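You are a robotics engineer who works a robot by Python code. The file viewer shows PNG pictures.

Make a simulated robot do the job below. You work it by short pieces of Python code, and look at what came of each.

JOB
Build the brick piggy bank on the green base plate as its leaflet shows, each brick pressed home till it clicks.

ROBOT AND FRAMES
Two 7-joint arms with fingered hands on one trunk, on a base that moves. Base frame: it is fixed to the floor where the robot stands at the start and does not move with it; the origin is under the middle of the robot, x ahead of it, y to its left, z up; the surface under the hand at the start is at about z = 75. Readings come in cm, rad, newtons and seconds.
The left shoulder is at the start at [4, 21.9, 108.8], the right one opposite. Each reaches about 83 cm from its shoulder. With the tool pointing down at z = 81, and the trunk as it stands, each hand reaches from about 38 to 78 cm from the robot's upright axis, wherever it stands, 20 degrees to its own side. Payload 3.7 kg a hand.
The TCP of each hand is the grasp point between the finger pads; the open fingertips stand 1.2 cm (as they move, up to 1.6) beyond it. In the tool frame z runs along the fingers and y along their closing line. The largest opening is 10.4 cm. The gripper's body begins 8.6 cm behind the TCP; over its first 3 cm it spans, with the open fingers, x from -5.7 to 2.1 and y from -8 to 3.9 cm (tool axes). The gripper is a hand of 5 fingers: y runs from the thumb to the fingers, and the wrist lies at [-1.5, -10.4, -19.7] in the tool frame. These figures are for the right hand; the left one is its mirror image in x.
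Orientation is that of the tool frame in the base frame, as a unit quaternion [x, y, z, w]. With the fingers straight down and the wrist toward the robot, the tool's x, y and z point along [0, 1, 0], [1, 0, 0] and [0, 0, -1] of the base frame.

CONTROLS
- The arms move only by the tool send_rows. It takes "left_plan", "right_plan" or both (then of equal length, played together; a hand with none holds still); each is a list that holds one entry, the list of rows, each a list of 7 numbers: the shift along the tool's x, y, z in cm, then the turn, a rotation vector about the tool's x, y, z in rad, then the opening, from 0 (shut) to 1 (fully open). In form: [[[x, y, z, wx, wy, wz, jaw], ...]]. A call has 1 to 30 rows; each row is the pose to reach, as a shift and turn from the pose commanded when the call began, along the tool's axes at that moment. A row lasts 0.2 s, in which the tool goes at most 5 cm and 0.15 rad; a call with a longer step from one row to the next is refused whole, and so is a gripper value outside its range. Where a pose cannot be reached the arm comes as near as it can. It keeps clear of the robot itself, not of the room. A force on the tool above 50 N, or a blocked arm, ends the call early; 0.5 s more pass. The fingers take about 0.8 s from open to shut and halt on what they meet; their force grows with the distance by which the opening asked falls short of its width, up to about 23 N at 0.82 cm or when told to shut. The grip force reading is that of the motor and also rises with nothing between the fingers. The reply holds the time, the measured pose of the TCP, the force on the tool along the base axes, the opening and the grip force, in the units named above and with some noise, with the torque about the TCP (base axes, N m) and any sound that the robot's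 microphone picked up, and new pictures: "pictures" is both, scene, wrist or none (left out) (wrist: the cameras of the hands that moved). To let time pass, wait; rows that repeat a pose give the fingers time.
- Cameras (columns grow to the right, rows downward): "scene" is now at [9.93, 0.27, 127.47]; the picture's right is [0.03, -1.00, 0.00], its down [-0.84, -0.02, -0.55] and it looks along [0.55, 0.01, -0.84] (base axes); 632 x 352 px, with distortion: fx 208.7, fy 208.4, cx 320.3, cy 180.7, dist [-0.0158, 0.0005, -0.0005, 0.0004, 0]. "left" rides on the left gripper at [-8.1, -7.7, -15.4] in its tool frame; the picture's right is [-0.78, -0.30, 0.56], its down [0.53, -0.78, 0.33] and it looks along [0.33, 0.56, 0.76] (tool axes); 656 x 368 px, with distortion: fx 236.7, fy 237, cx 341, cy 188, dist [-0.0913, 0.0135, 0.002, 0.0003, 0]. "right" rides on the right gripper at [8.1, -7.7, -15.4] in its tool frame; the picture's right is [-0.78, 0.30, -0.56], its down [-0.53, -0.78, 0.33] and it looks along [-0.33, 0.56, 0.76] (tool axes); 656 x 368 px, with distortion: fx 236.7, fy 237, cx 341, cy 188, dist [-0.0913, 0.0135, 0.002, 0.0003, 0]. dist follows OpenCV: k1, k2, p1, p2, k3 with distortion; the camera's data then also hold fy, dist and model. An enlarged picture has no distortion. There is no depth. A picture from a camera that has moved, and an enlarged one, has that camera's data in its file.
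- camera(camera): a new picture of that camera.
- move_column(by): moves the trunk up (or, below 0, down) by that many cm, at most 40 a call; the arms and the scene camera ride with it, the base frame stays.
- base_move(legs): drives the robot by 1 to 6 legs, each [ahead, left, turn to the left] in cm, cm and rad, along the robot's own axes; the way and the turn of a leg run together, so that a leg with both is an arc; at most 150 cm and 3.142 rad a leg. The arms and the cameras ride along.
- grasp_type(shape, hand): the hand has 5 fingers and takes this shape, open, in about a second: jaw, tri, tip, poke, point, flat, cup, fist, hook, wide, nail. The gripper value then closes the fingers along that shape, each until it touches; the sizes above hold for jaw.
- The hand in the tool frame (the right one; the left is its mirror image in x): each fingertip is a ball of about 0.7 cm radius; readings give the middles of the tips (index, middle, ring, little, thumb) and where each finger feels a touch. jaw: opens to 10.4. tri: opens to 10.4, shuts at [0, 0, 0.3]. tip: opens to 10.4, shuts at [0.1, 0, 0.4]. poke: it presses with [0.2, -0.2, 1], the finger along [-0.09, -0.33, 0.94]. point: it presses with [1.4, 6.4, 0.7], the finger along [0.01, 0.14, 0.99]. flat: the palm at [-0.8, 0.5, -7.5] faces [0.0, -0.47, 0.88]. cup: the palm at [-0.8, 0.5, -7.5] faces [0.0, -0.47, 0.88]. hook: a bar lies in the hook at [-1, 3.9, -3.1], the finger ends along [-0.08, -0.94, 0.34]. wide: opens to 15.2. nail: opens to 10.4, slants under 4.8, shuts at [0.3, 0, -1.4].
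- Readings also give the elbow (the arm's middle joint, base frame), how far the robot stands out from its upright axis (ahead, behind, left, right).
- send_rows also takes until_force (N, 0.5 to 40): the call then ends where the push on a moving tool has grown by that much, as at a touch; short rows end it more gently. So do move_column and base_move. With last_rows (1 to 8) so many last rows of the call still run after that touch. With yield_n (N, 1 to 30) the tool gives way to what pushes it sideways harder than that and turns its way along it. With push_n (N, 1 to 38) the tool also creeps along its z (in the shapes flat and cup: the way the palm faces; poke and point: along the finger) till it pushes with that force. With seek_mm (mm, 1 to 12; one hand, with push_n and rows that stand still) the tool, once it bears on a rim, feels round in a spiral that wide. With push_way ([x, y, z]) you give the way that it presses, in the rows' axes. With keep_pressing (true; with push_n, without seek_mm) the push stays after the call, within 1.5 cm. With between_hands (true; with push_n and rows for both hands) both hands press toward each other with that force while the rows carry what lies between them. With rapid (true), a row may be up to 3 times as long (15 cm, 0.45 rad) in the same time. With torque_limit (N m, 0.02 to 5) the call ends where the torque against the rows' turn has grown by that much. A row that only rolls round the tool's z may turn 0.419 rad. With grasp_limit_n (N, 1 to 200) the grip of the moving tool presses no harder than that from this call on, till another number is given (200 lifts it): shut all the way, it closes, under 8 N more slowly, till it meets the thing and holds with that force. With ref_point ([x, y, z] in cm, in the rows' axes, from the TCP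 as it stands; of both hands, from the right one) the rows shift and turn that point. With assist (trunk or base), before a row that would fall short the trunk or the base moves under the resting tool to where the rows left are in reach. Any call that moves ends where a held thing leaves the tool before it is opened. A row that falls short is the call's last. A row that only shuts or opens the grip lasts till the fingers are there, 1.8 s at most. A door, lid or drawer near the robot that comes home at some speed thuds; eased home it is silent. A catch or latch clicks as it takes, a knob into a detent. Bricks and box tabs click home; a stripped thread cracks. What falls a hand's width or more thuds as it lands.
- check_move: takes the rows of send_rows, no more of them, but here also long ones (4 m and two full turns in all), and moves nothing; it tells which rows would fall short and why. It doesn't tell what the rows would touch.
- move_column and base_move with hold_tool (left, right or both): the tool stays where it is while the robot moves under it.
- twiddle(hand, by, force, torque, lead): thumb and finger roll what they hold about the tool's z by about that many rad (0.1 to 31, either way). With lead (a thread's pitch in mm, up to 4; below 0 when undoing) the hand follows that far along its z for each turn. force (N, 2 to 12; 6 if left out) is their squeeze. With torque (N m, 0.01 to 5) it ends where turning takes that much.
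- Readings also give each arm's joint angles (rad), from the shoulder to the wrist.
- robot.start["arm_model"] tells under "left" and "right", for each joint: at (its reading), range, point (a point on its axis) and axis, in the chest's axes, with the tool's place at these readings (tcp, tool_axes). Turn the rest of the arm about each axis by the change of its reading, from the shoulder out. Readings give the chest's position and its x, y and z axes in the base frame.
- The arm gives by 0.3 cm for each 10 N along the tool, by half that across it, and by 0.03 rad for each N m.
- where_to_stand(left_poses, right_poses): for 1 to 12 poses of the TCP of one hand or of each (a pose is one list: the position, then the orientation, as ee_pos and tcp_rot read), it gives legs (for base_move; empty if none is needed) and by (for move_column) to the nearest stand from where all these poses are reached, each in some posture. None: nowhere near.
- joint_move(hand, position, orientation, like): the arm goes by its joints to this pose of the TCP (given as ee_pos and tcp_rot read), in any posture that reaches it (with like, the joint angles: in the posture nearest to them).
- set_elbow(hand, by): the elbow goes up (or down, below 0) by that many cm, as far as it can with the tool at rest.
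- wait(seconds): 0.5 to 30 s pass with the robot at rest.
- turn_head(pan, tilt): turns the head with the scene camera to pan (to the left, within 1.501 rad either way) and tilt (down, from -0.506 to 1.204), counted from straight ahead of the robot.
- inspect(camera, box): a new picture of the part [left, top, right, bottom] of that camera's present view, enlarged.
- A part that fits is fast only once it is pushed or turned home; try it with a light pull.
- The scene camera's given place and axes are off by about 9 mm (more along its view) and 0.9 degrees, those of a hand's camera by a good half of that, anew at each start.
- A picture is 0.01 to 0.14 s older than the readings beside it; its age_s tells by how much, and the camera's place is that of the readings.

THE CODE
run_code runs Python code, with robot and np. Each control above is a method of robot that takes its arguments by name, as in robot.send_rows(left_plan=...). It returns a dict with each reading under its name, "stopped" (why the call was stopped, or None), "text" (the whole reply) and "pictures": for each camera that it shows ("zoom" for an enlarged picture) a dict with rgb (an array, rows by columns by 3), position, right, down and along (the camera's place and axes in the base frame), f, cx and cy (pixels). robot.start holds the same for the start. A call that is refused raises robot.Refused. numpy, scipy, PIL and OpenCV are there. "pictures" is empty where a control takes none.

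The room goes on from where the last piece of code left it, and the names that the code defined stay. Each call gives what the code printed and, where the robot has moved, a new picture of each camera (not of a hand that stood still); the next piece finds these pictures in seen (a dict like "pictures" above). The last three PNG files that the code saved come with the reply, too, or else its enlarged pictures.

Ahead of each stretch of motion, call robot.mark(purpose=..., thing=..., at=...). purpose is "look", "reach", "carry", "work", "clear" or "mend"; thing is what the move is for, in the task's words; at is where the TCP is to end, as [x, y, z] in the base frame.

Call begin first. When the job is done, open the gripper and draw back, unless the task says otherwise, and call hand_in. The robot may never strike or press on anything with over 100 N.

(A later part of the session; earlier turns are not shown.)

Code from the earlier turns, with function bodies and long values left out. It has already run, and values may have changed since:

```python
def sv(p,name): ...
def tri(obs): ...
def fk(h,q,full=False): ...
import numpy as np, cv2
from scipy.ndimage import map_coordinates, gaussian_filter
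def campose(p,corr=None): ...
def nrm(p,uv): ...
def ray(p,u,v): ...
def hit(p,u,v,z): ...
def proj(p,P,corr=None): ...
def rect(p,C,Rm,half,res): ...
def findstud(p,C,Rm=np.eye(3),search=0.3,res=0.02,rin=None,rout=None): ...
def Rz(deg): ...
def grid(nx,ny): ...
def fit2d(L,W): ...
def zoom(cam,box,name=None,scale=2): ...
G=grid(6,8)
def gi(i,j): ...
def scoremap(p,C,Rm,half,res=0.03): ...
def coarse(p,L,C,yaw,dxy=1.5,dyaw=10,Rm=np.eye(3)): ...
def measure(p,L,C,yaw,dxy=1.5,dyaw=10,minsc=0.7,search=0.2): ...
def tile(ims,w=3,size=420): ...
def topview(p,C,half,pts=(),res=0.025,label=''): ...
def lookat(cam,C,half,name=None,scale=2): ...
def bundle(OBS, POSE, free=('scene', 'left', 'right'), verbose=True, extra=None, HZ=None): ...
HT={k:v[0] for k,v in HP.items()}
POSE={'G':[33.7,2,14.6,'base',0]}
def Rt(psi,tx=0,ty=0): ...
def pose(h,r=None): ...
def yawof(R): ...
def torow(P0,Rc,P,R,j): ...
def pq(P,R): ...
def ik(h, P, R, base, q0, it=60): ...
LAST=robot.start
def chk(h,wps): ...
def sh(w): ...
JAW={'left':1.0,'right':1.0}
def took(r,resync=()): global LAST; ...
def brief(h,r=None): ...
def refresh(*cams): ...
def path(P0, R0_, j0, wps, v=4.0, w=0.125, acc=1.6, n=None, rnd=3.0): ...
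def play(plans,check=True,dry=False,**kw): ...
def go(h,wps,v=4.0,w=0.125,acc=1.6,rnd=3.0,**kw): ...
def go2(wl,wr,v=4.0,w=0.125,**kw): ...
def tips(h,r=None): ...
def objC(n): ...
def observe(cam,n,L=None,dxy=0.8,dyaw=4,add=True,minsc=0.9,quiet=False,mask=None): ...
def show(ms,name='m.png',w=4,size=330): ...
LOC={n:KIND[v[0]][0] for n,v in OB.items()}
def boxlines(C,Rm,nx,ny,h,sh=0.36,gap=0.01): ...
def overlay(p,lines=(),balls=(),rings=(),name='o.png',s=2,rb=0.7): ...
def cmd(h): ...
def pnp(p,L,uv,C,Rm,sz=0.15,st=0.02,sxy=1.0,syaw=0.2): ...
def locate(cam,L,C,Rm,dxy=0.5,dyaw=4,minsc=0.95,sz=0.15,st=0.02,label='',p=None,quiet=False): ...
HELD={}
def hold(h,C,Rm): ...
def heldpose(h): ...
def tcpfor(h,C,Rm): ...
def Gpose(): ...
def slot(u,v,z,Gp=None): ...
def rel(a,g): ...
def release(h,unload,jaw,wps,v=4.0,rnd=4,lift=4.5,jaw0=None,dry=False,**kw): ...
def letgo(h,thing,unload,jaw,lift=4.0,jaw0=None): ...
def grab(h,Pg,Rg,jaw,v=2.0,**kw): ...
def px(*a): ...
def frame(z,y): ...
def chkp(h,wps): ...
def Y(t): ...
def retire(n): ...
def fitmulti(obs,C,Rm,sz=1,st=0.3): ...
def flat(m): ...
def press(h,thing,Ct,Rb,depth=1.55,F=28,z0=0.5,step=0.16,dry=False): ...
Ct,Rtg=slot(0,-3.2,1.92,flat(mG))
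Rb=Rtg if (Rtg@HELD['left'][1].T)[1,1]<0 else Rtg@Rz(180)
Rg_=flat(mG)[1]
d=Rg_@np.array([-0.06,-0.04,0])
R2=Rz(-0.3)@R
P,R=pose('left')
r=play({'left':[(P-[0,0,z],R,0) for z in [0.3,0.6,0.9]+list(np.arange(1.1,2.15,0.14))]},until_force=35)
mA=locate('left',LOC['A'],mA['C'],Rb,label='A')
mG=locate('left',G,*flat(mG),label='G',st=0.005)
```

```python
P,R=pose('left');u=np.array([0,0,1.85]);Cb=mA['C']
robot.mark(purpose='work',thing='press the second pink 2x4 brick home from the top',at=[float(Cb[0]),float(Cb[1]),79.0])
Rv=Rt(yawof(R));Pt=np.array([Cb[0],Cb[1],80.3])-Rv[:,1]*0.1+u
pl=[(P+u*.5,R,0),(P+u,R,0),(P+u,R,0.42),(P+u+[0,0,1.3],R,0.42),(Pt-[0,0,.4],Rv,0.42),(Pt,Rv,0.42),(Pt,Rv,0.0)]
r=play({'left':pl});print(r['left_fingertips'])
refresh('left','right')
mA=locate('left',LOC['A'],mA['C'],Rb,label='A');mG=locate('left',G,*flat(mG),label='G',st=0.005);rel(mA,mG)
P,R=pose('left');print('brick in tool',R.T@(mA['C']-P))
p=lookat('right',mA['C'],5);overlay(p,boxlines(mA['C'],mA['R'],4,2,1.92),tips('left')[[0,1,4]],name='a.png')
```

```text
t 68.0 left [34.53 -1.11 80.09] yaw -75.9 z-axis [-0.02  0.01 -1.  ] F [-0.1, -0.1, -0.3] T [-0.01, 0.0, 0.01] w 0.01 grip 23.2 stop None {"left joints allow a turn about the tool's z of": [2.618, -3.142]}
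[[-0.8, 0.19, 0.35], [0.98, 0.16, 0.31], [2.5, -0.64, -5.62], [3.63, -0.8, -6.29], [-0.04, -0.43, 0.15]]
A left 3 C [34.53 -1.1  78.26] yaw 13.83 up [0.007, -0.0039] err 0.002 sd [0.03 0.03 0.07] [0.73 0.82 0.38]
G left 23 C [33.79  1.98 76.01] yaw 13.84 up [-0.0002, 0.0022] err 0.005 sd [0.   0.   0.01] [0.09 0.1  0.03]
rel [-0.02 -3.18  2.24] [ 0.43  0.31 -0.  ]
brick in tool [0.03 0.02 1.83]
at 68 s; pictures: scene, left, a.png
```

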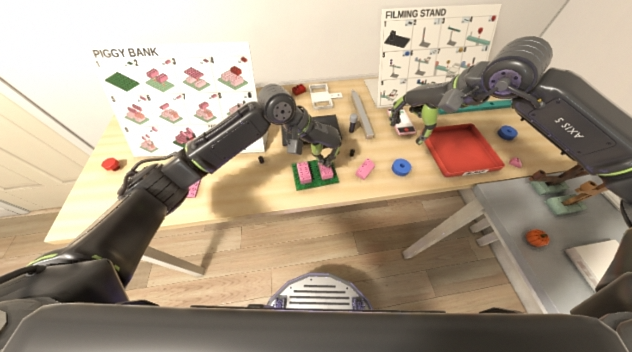

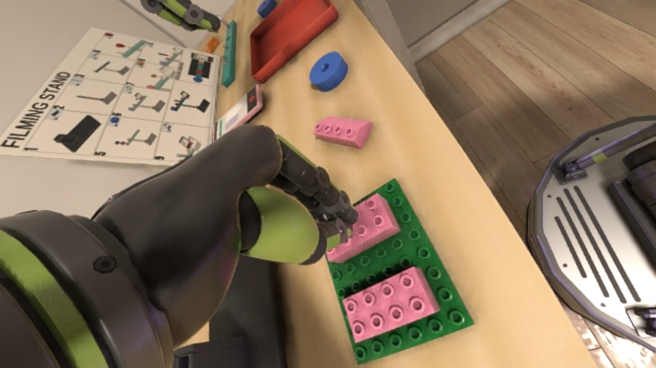

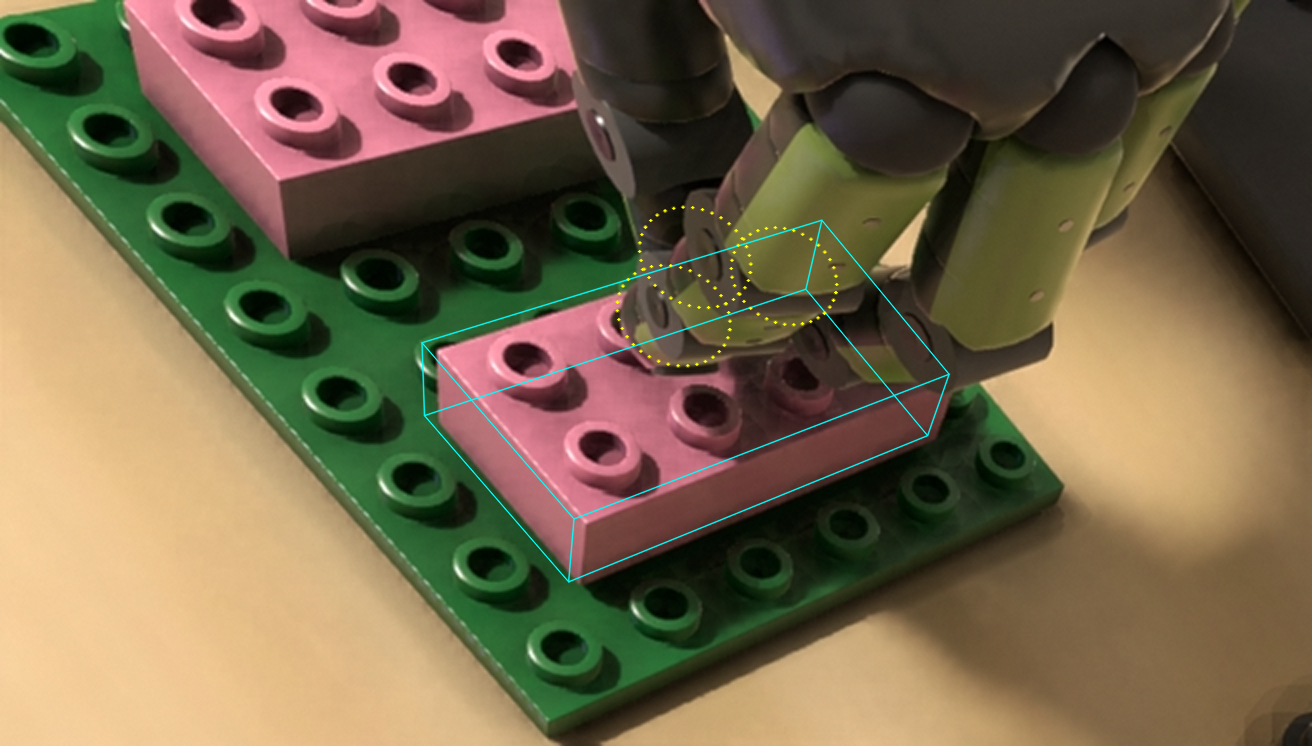

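```python
P,R=pose('left');zc=mA['C'][2]+1.0;Pc=np.array([P[0],P[1],zc])
r=play({'left':[(Pc-[0,0,z],R,0) for z in [-0.4,0,0.3,0.6]+list(np.arange(0.8,2.0,0.16))]},until_force=37)
refresh('left','right')
mA=locate('left',LOC['A'],mA['C']-[0,0,.2],Rb,label='A');mG=locate('left',G,*flat(mG),label='G',st=0.005);rel(mA,mG)
print(r['left_fingertips'])
p=lookat('right',mA['C'],5,'a.png')
```

```text
t 70.5 left [34.56 -0.98 78.79] yaw -75.8 z-axis [-0.  0. -1.] F [-4.1, 5.6, 27.5] T [0.21, -0.17, 0.06] w 0.01 grip 22.3 stop None {"left joints allow a turn about the tool's z of": [2.443, -1.745], 'heard': 'click'}
A left 3 C [34.39 -1.03 78.07] yaw 13.96 up [0.0045, -0.0008] err 0.001 sd [0.03 0.03 0.07] [0.7  0.78 0.39]
G left 23 C [33.67  2.03 76.08] yaw 13.91 up [0.0004, -0.0013] err 0.005 sd [0.   0.   0.01] [0.09 0.09 0.03]
rel [-0.04 -3.14  1.99] [0.03 0.24 0.05]
[[-0.68, 0.08, 0.32], [1.04, -0.01, 0.2], [2.53, -0.32, -6.44], [3.68, -0.69, -7.02], [0.08, -0.14, 0.1]]
at 71 s; pictures: scene, left, a.png
```

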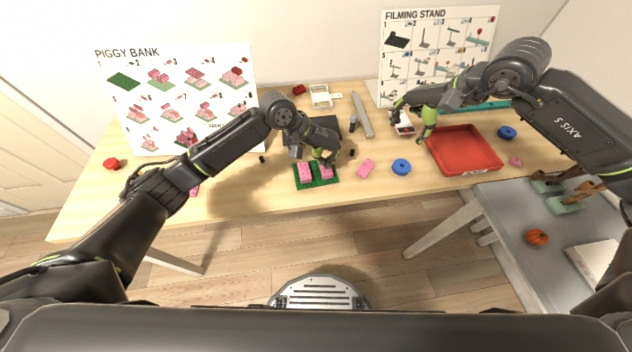

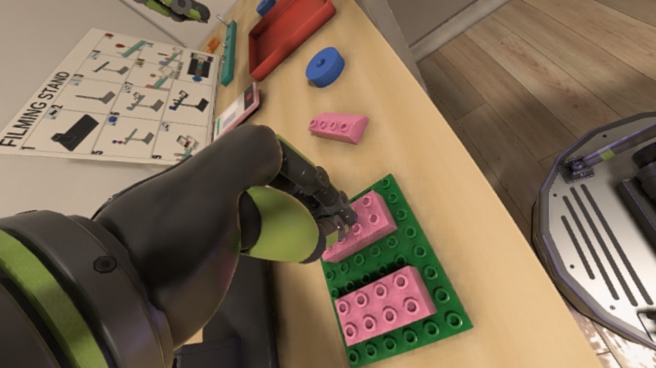

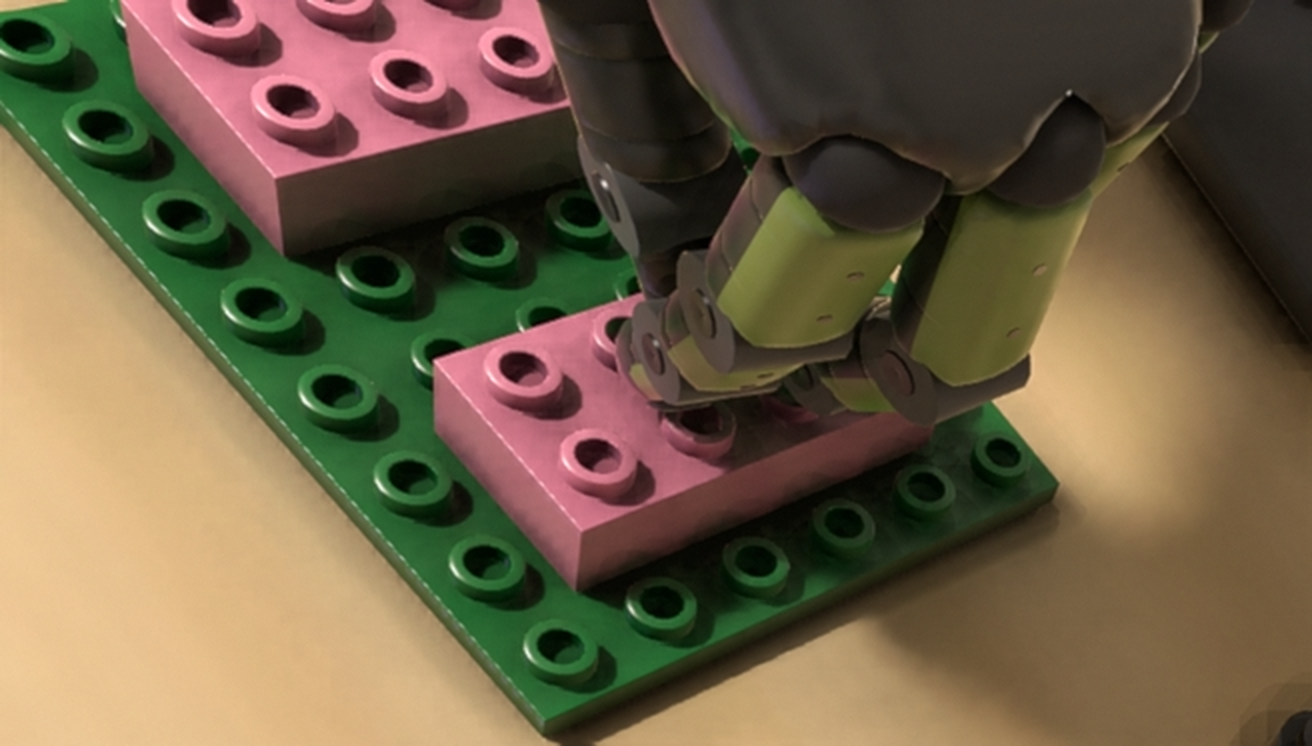

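```python
P,R=pose('left');robot.mark(purpose='clear',thing='second pink 2x4 brick',at=[float(v) for v in P+[0,0,3]])
r=play({'left':[(P+[0,0,z],R,0) for z in(0.7,1.7,3.0,4.2)]})
retire('G');POSE['G'][:3]=[33.72,2.03,13.9]
c=objC('P');RP=Rt(POSE['P'][2]);Pg=np.array([c[0],c[1],HT['table']+1.05])+RP[:,1]*0.1
robot.mark(purpose='reach',thing='pink 4x6 plate',at=[float(v) for v in Pg])
r=go('left',[([32,10,84],Rt(-52),0.25),(Pg+[0,-3,6],Rt(0),0.7),(Pg+[0,0,2.2],RP,0.73)],rnd=5,w=0.135)
refresh('scene','left','right');print(r['left_fingertips'],r['left_elbow'])
LOC['G']=np.r_[[l for l in G if abs(l[0])>3 or abs(l[1])>5 or abs(l[1])<1],LOC['B']+[0,3.2,1.92],LOC['B']+[0,-3.2,1.92]]
C,R=Gpose()
for cam in('scene','right'):
    mG=locate(cam,LOC['G'][:-16],C,R,label='G',st=0.005)
    for v in(3.2,-3.2): rel(locate(cam,LOC['B'],*slot(0,v,1.92,flat(mG)),st=0.005,quiet=True,dxy=0),mG)
mP=locate('left',LOC['P'],c,Rz(POSE['P'][2]),label='P',st=0.005)
P,R=pose('left');print('plate in tool',R.T@(mP['C']-P))
overlay(mP['p'],boxlines(mP['C'],mP['R'],4,6,0.64),tips('left')[[0,1,4]],name='a.png')
```

```text
t 71.8 left [34.53 -1.01 81.5 ] yaw -75.9 z-axis [-0.02  0.01 -1.  ] F [0.3, 0.3, -0.2] T [0.02, 0.01, 0.02] w 0.01 grip 22.8 stop None {"left joints allow a turn about the tool's z of": [2.618, -3.142]}
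t 75.4 left [27.68 40.44 78.3 ] yaw 3.5 z-axis [ 0. -0. -1.] F [-0.1, 0.3, -0.5] T [-0.02, -0.01, 0.02] w 7.74 grip 0.0 stop None {"left joints allow a turn about the tool's z of": [0.175, -2.269]}
[[-0.96, 4.54, 0.38], [0.95, 4.47, 0.4], [2.52, -0.8, -5.48], [3.55, -0.91, -6.2], [0.04, -4.65, 0.32]] [-6.98, 53.6, 110.11]
G scene 28 C [33.69  2.   76.1 ] yaw 13.90 up [0.0026, 0.0003] err 0.004 sd [0.01 0.   0.02] [0.06 0.06 0.03]
rel [-0.02  3.19  1.92] [ 0.02 -0.02 -0.02]
rel [ 0.01 -3.2   1.88] [-0.   -0.05  0.01]
G right 18 C [33.69  1.87 76.07] yaw 13.90 up [-0.0004, 0.0011] err 0.005 sd [0.   0.01 0.01] [0.07 0.07 0.03]
rel [-0.02  3.14  1.97] [ 0.14  0.05 -0.01]
rel [-0.01 -3.23  1.94] [ 0.12 -0.02  0.01]
P left 19 C [27.72 40.51 76.06] yaw 3.80 up [-0.0001, 0.0013] err 0.003 sd [0.01 0.01 0.02] [0.12 0.13 0.05]
plate in tool [0.07 0.03 2.24]
at 75 s; pictures: scene, left, a.png
```

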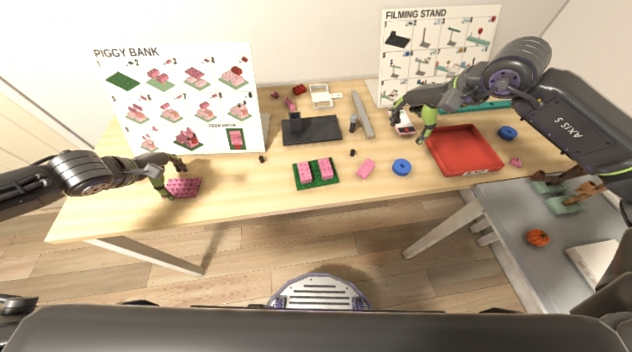

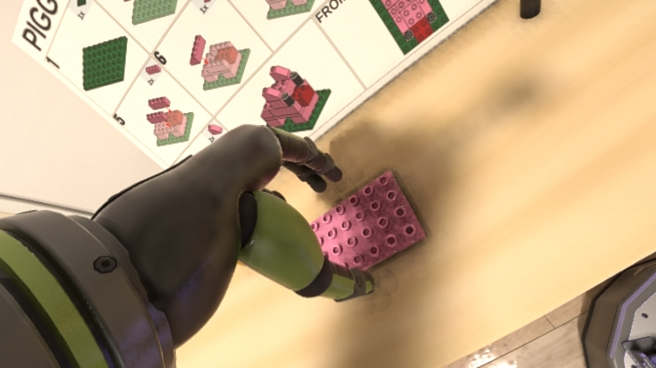

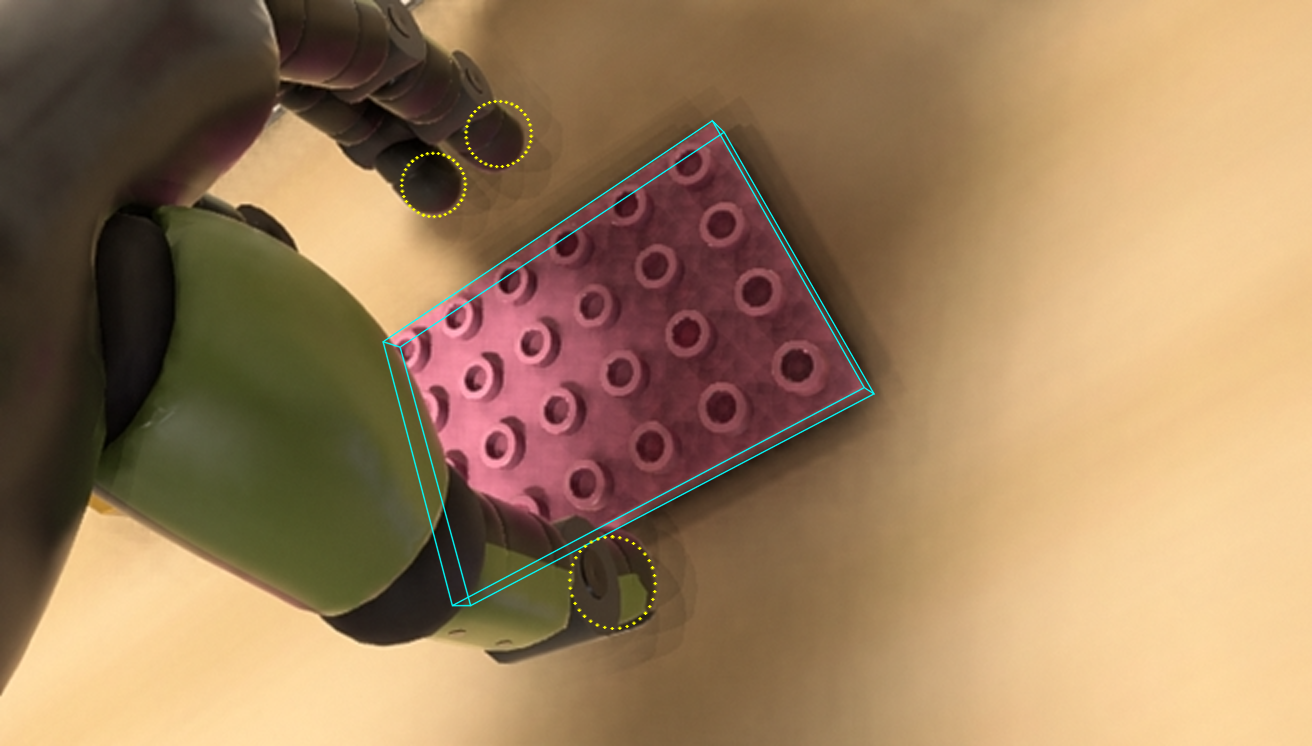

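```python
RP=Rt(3.8);Pg=np.array([mP['C'][0],mP['C'][1],HT['table']+1.08])+RP[:,1]*0.1
r=play({'left':[(Pg+[0,0,z],RP,0.69) for z in(1.5,0.8,0.35,0.1,-0.1,-0.25,-0.4,-0.55)]},until_force=3)
print(r['left_fingertips'])
P,R=pose('left')
r=play({'left':[(P,R,0.0)]*3},push_n=5,grasp_limit_n=7)
print(r['text'][:200],r['left_fingertips'])
refresh('left')
mP=locate('left',LOC['P'],mP['C'],mP['R'],label='P');hold('left',mP['C'],mP['R']);print(HELD['left'][0])
overlay(mP['p'],boxlines(mP['C'],mP['R'],4,6,0.64),tips('left')[[0,1,4]],name='a.png')
p=lookat('scene',mP['C'],6,'b.png')
```

```text
t 77.5 left [28.05 40.67 76.15] yaw 4.1 z-axis [ 0.01 -0.   -1.  ] F [-0.1, 0.6, 0.6] T [-0.01, -0.01, 0.02] w 7.01 grip 0.1 stop stopped in row 7 (left hand): the force on the tool changed by as much as was asked; the commanded pose now lies on the row's line, as far along as the tool got {'left_touch': [None, [1.31, 4.31, 1.22], None, None, None], "left joints allow a turn about the tool's z of": [0.175, -2.269], 'stopped in row 7 (left hand)': "the force on the tool changed by as much as was asked; the commanded pose now lies on the row's line, as far along as the tool got"}
[[-0.86, 4.28, 0.4], [0.88, 4.29, 0.46], [2.52, -0.77, -5.47], [3.62, -0.77, -6.08], [0.02, -4.4, 0.17]]
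t 79.2 left [28.07 40.65 76.18] yaw 4.1 z-axis [ 0.01 -0.   -1.  ] F [-0.1, -0.1, 3.9] T [0.01, -0.03, -0.01] w 5.95 grip 5.2 stop None {'left_mean force': [-0.7, 0.08, 4.88], 'left_touch': [[-0.89, 3.03, 0.62], [0.94, 3.2, 0.72], None, None, [-0.06, -3.17, 0.6]], 'right_mean force': [-0.28, -0.32, 0.37], "left joints allow a turn about the tool's z of": [0.175, -2.269]}
clock: 79.2
left_ee_pos: [28.07, 40.65, 76.18]
left_tcp_rot: [0.682, 0.732, 0.001, 0.003]
left_ft_force: [-0.1, -0.1, 3.9]
left_mean force: [-0.7, 0.08, 4.88]
left_ft_torque: [0.01, -0.03, -0.01]
left [[-0.98, 3.61, 0.4], [0.9, 3.6, 0.43], [2.49, -0.6, -6.21], [3.57, -0.73, -6.72], [0.03, -3.66, 0.31]]
P left 18 C [27.94 40.52 76.01] yaw 3.83 up [0.0001, 0.0018] err 0.004 sd [0.01 0.01 0.01] [0.12 0.14 0.05]
[-0.12 -0.14  0.17]
at 79 s; pictures: scene, left, a.png, b.png
```

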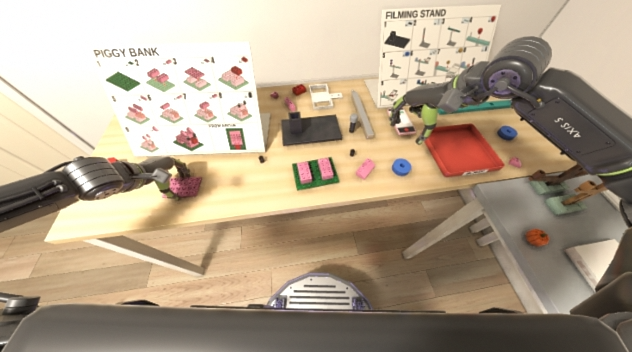

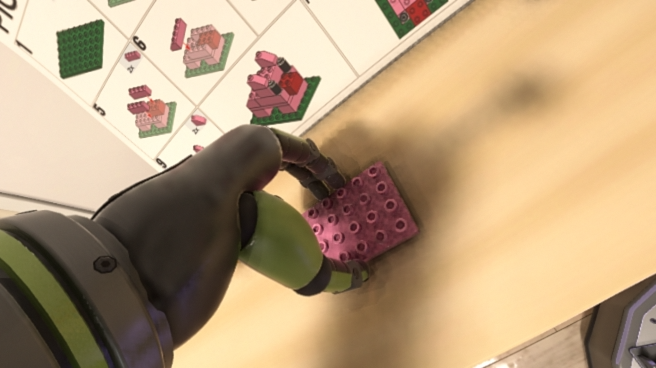

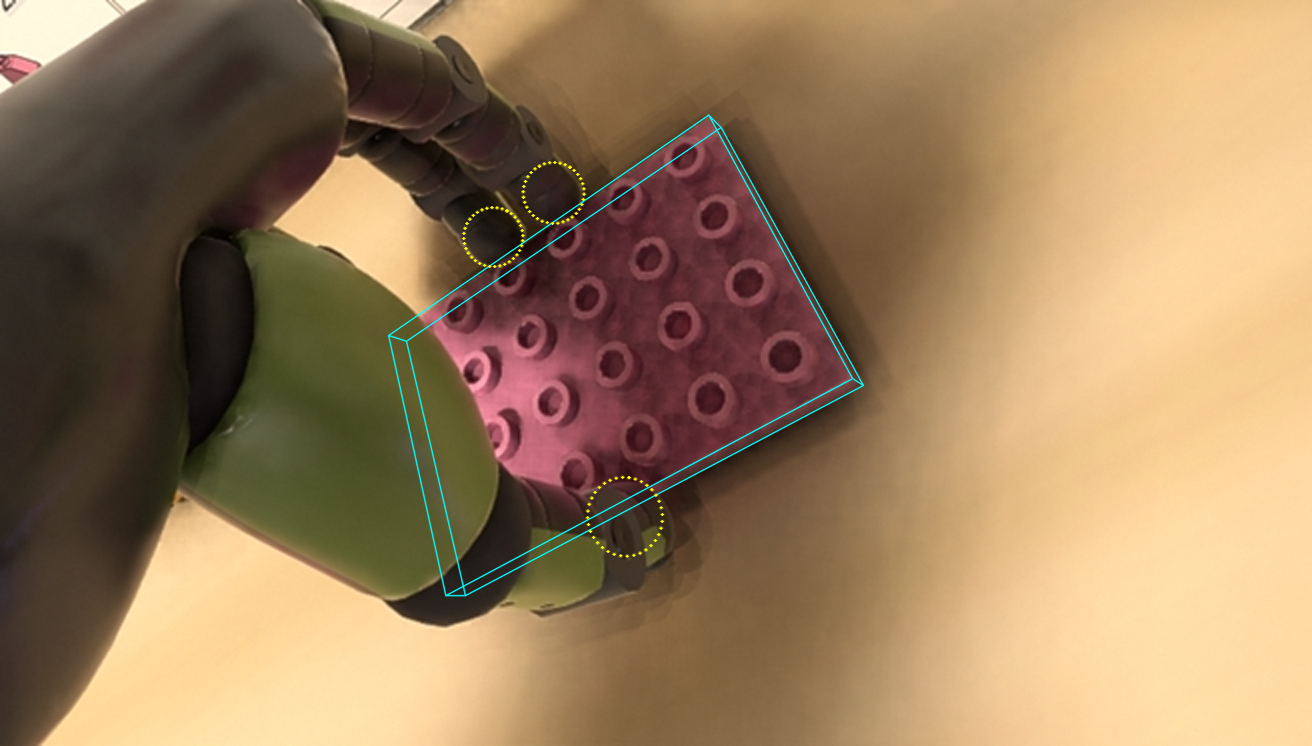

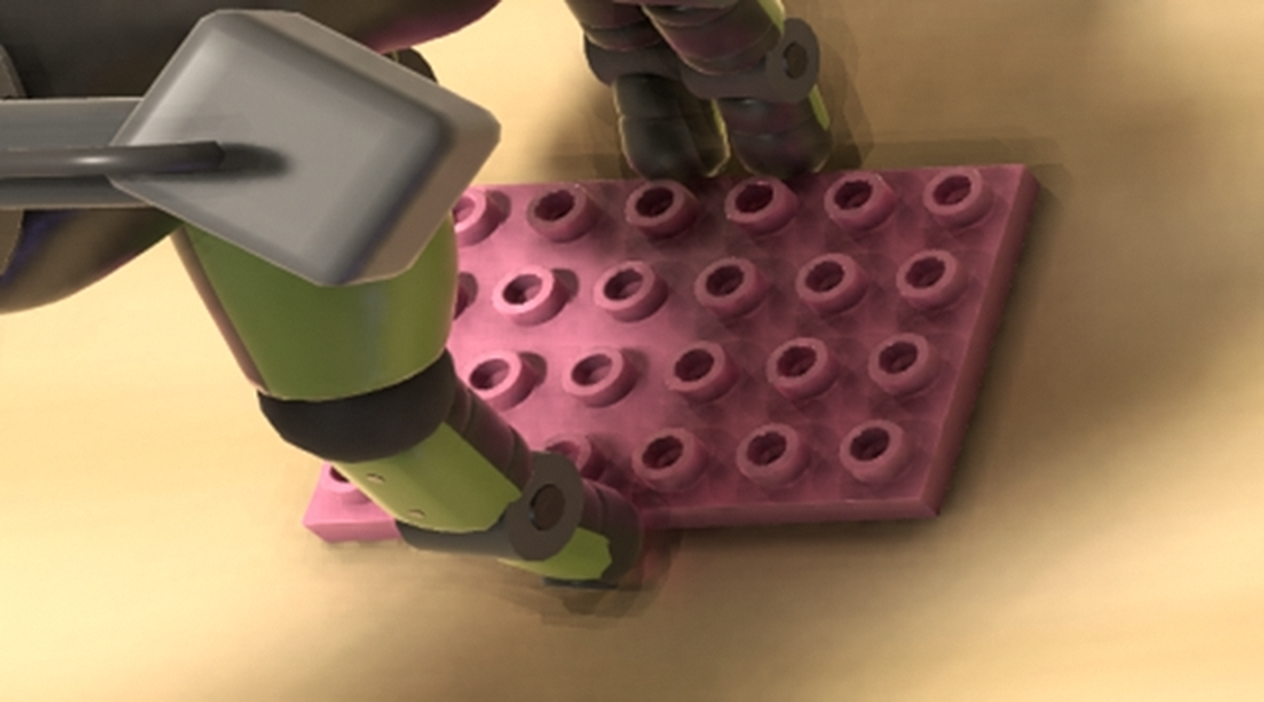

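```python
P,R=pose('left');Ct,Rtg=slot(0,0,2.56)
robot.mark(purpose='carry',thing='pink 4x6 plate',at=[float(v) for v in Ct+[0,0,0.2]])
r=play({'left':[(P+[0,0,z],R,0) for z in(0.3,0.8,1.3)]})
refresh('left');print(r['left_fingertips'])
mP=locate('left',LOC['P'],*heldpose('left'),label='P',sz=0.8,st=0.1,dxy=1.0);hold('left',mP['C'],mP['R']);print(HELD['left'][0])
p=lookat('scene',mP['C'],6,'b.png')
```

```text
t 80.6 left [27.99 40.46 77.29] yaw 4.1 z-axis [ 0. -0. -1.] F [0.0, 0.1, 0.3] T [0.04, 0.0, 0.0] w 3.39 grip 0.1 stop stopped in row 3 (left hand): the held thing left the tool; the commanded pose is now the measured one {"left joints allow a turn about the tool's z of": [0.175, -2.269], 'stopped in row 3 (left hand)': 'the held thing left the tool; the commanded pose is now the measured one'}
[[-0.97, 2.39, 0.45], [0.93, 2.43, 0.38], [2.42, -0.66, -5.45], [3.65, -0.75, -6.25], [-0.02, -2.28, 0.35]]
P left 9 C [27.79 40.43 76.11] yaw 3.80 up [-0.0023, -0.0022] err 0.003 sd [0.01 0.01 0.03] [0.33 0.32 0.12]
[-0.01 -0.21  1.18]
at 81 s; pictures: scene, left, b.png
```

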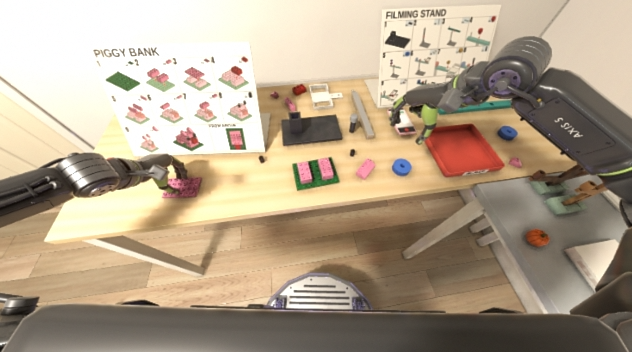

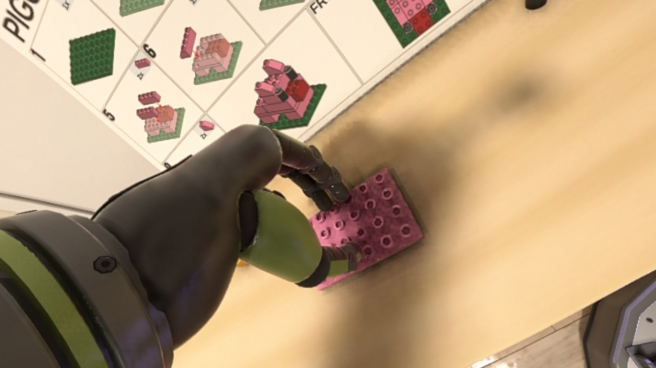

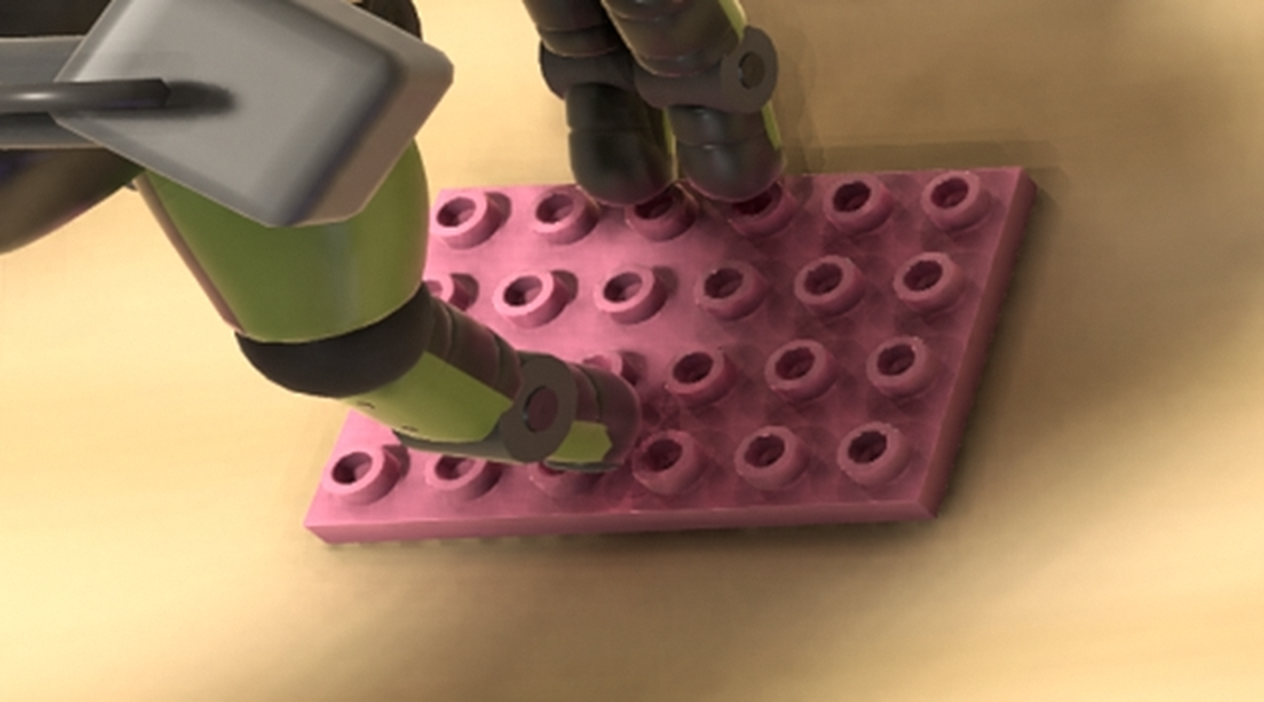

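```python
refresh('scene')
pe=lookat('scene',[18,32,75],11,'a.png');pe2=lookat('left',[18,32,75],8,'b.png')
g=np.arange(-3,3,0.02)
def edgepts(p,ys):
    out=[]
    for y in ys:
        x0=23.7-np.tan(np.radians(10))*y;P=np.array([[x0+a,y+b,HT['table']] for b in(-.2,0,.2) for a in g]);uv=proj(p,P)
        if uv.min()<1 or uv[:,0].max()>p['rgb'].shape[1]-2 or uv[:,1].max()>p['rgb'].shape[0]-2: continue
        I=np.stack([map_coordinates(p['rgb'][...,k].astype(float),[uv[:,1],uv[:,0]],order=1) for k in range(3)],1).reshape(3,-1,3).mean(0)
        d=np.linalg.norm(np.gradient(gaussian_filter(I,(2,0)),axis=0),axis=1)
        from scipy.signal import find_peaks
        k=find_peaks(d,height=d.max()*0.3)[0];out.append((y,[(round(x0+g[i],2),round(d[i],1)) for i in k]))
    return out
for p in(pe,pe2):
    for o in edgepts(p,range(22,44,3)): print(o[0],[(float(a),float(b)) for a,b in o[1]])
print(LAST['left_joint angles'],LAST['left_elbow'])
```

```text
22 [(18.36, 14.2), (19.54, 11.2)]
25 [(17.85, 19.1), (19.03, 11.4)]
28 [(17.34, 11.1), (18.5, 11.5), (18.74, 3.5)]
31 [(16.83, 6.5), (17.99, 11.9), (18.21, 4.2)]
34 [(17.48, 11.5)]
37 [(15.6, 3.5), (16.98, 11.6), (17.2, 3.6)]
40 [(15.29, 10.2), (16.47, 5.3)]
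43 [(14.78, 9.3)]
28 [(16.44, 20.8), (18.58, 37.9)]
[0.225, 1.606, -0.67, 2.098, 0.791, -0.702, 0.979] [-6.19, 53.58, 108.74]
at 81 s; pictures: a.png, b.png
```

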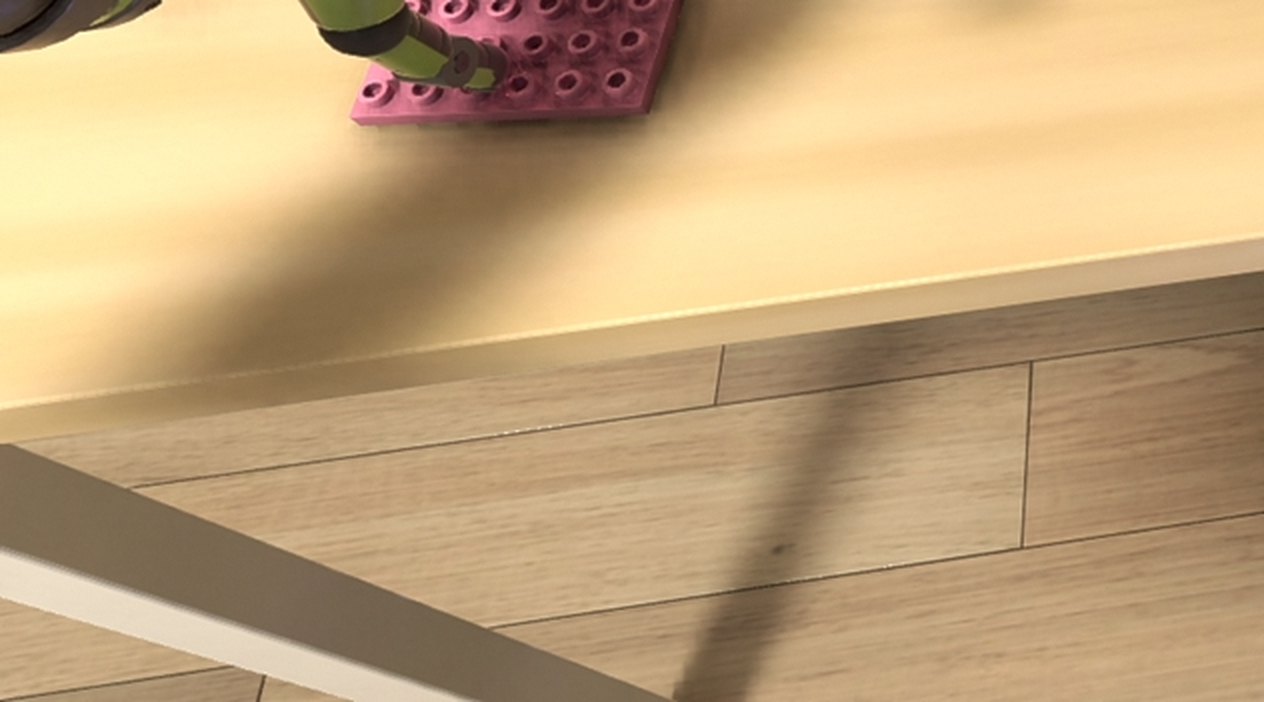

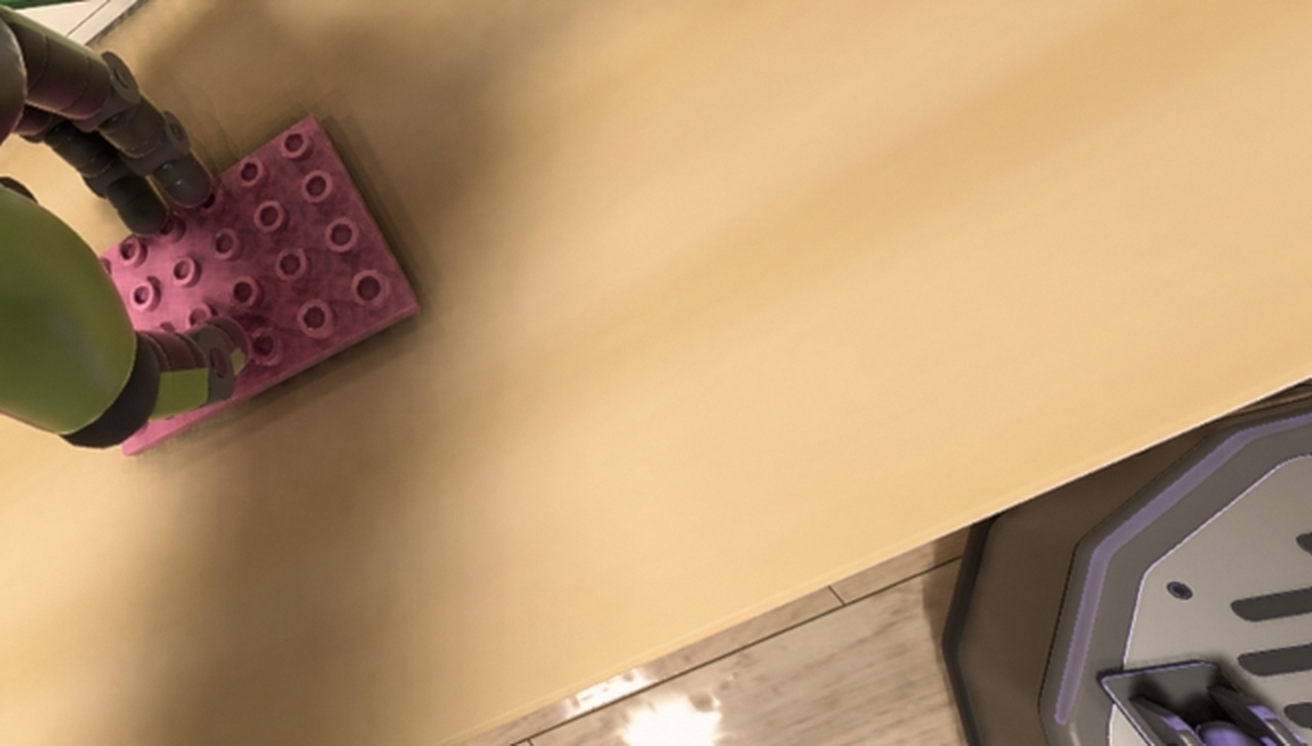

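```python
nE=np.array([np.cos(np.radians(9.7)),np.sin(np.radians(9.7)),0]);E0=np.array([18.77,27,0])
P,R=pose('left');Cf=E0+nE*1.2;zt=77.1
print(chkp('left',[([24.5,29,zt],Rt(-80.3)),([Cf[0],Cf[1],zt],Rt(-80.3)),(np.r_[(Cf-nE*3.1)[:2],75.8],Rt(-80.3)),(np.r_[(Cf-nE*3.1)[:2],80],Rt(-80.3)),([27,12,82],Rt(-20)),([34.4,-1,80],Rt(13.9))]))
robot.mark(purpose='mend',thing='slide the pink 4x6 plate to the table edge for a deeper grip',at=[float(Cf[0]),float(Cf[1]),zt])
R1=Rt(3.8,-1.5);P1=np.array([mP['C'][0],mP['C'][1],P[2]])
JAW['left']=0.33
r=play({'left':[(P1-[0,0,z],R1,0.33) for z in(0,0.15,0.3)]},push_n=5)
print(r['left_fingertips'])
```

```text
every row is in reach /9
t 81.7 left [28.07 40.45 77.1 ] yaw 3.6 z-axis [ 0.03  0.01 -1.  ] F [1.8, -1.1, 7.3] T [0.07, 0.01, 0.0] w 3.26 grip 0.1 stop None {'left_touch': [None, [0.94, 2.09, 1.07], None, None, [0.37, -2.58, 1.04]], "left joints allow a turn about the tool's z of": [0.175, -2.269]}
[[-0.97, 2.39, 0.45], [0.86, 2.2, 0.3], [2.42, -0.66, -5.45], [3.65, -0.75, -6.25], [-0.02, -2.28, 0.35]]
at 82 s; pictures: scene
```

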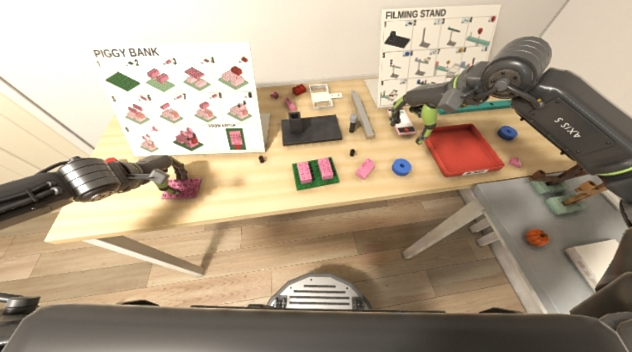

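```python
P,R=pose('left');C0=mP['C'];Cm=E0+nE*5.5
Rr=Rz(-80.3-3.8);Pm=np.r_[(Cm+Rr@(P-C0))[:2],P[2]]
r=go('left',[(Pm,Rr@R,0.33)],v=1.3,w=0.12,push_n=6)
refresh('left','scene')
mP=locate('left',LOC['P'],np.r_[Cm[:2],76.06],Rz(-80.3),label='P',dxy=0.7,dyaw=20,st=0.005);print(Cm,r['left_elbow'])
overlay(mP['p'],boxlines(mP['C'],mP['R'],4,6,0.64),tips('left')[[0,1,4]],name='a.png')
```

```text
t 84.8 left [24.14 27.81 76.92] yaw -80.1 z-axis [ 0.01 -0.04 -1.  ] F [0.6, 0.1, 5.2] T [0.08, -0.01, 0.04] w 3.46 grip 0.8 stop None {'left_touch': [[-1.02, 2.3, 1.01], None, None, None, [-0.31, -2.63, 0.99]], "left joints allow a turn about the tool's z of": [2.618, -2.269]}
P left 2 C [24.1  28.02 76.15] yaw -91.47 up [-0.0005, 0.0004] err 0.001 sd [0.03 0.03 0.06] [0.28 0.28 0.19]
[24.19 27.93  0.  ] [-2.81, 51.86, 98.84]
at 85 s; pictures: scene, left, a.png
```

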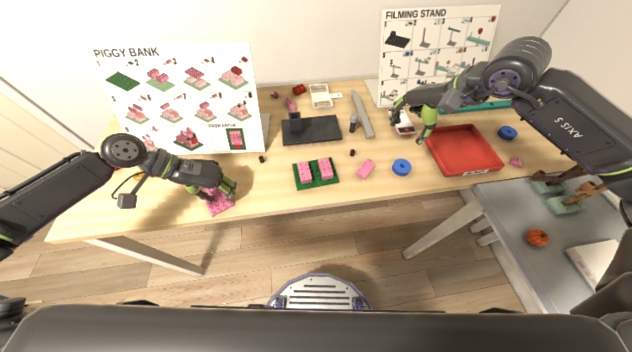

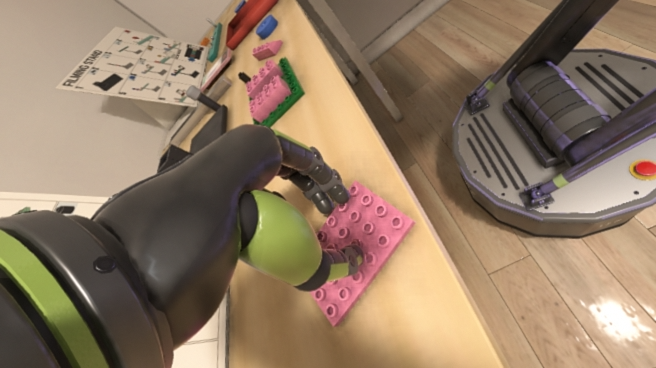

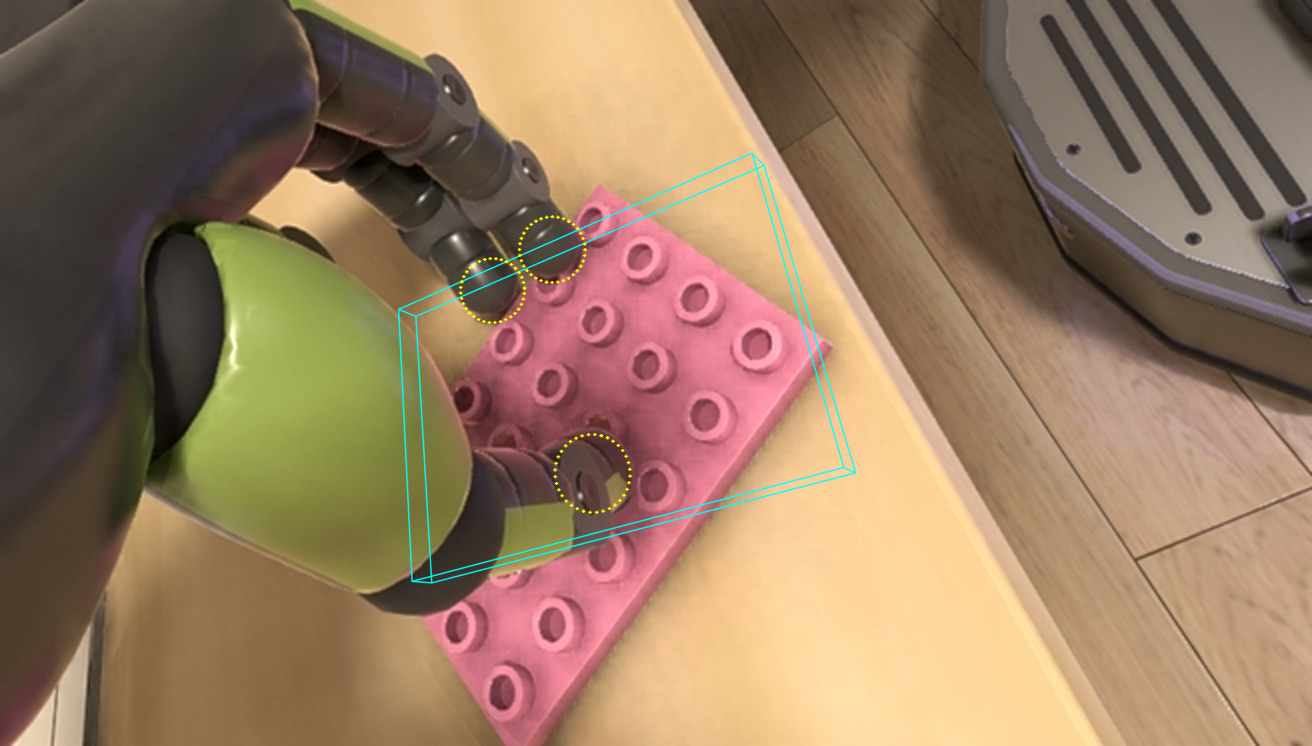

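```python
mP=locate('left',LOC['P'],np.array([25,29,76.06]),Rz(-45),label='P',dxy=1.3,dyaw=20,st=0.005)
overlay(mP['p'],boxlines(mP['C'],mP['R'],4,6,0.64),tips('left')[[0,1,4]],name='a.png')
print((tips('left')[[0,1,4]]-mP['C'])@mP['R'])
```

```text
P left 14 C [24.77 29.29 76.16] yaw -54.54 up [-0.0007, 0.0001] err 0.004 sd [0.01 0.   0.01] [0.11 0.13 0.06]
[[ 2.45 -3.03  0.46]
 [ 3.17 -1.5   0.45]
 [-1.45 -0.25  0.39]]
at 85 s; pictures: a.png
```

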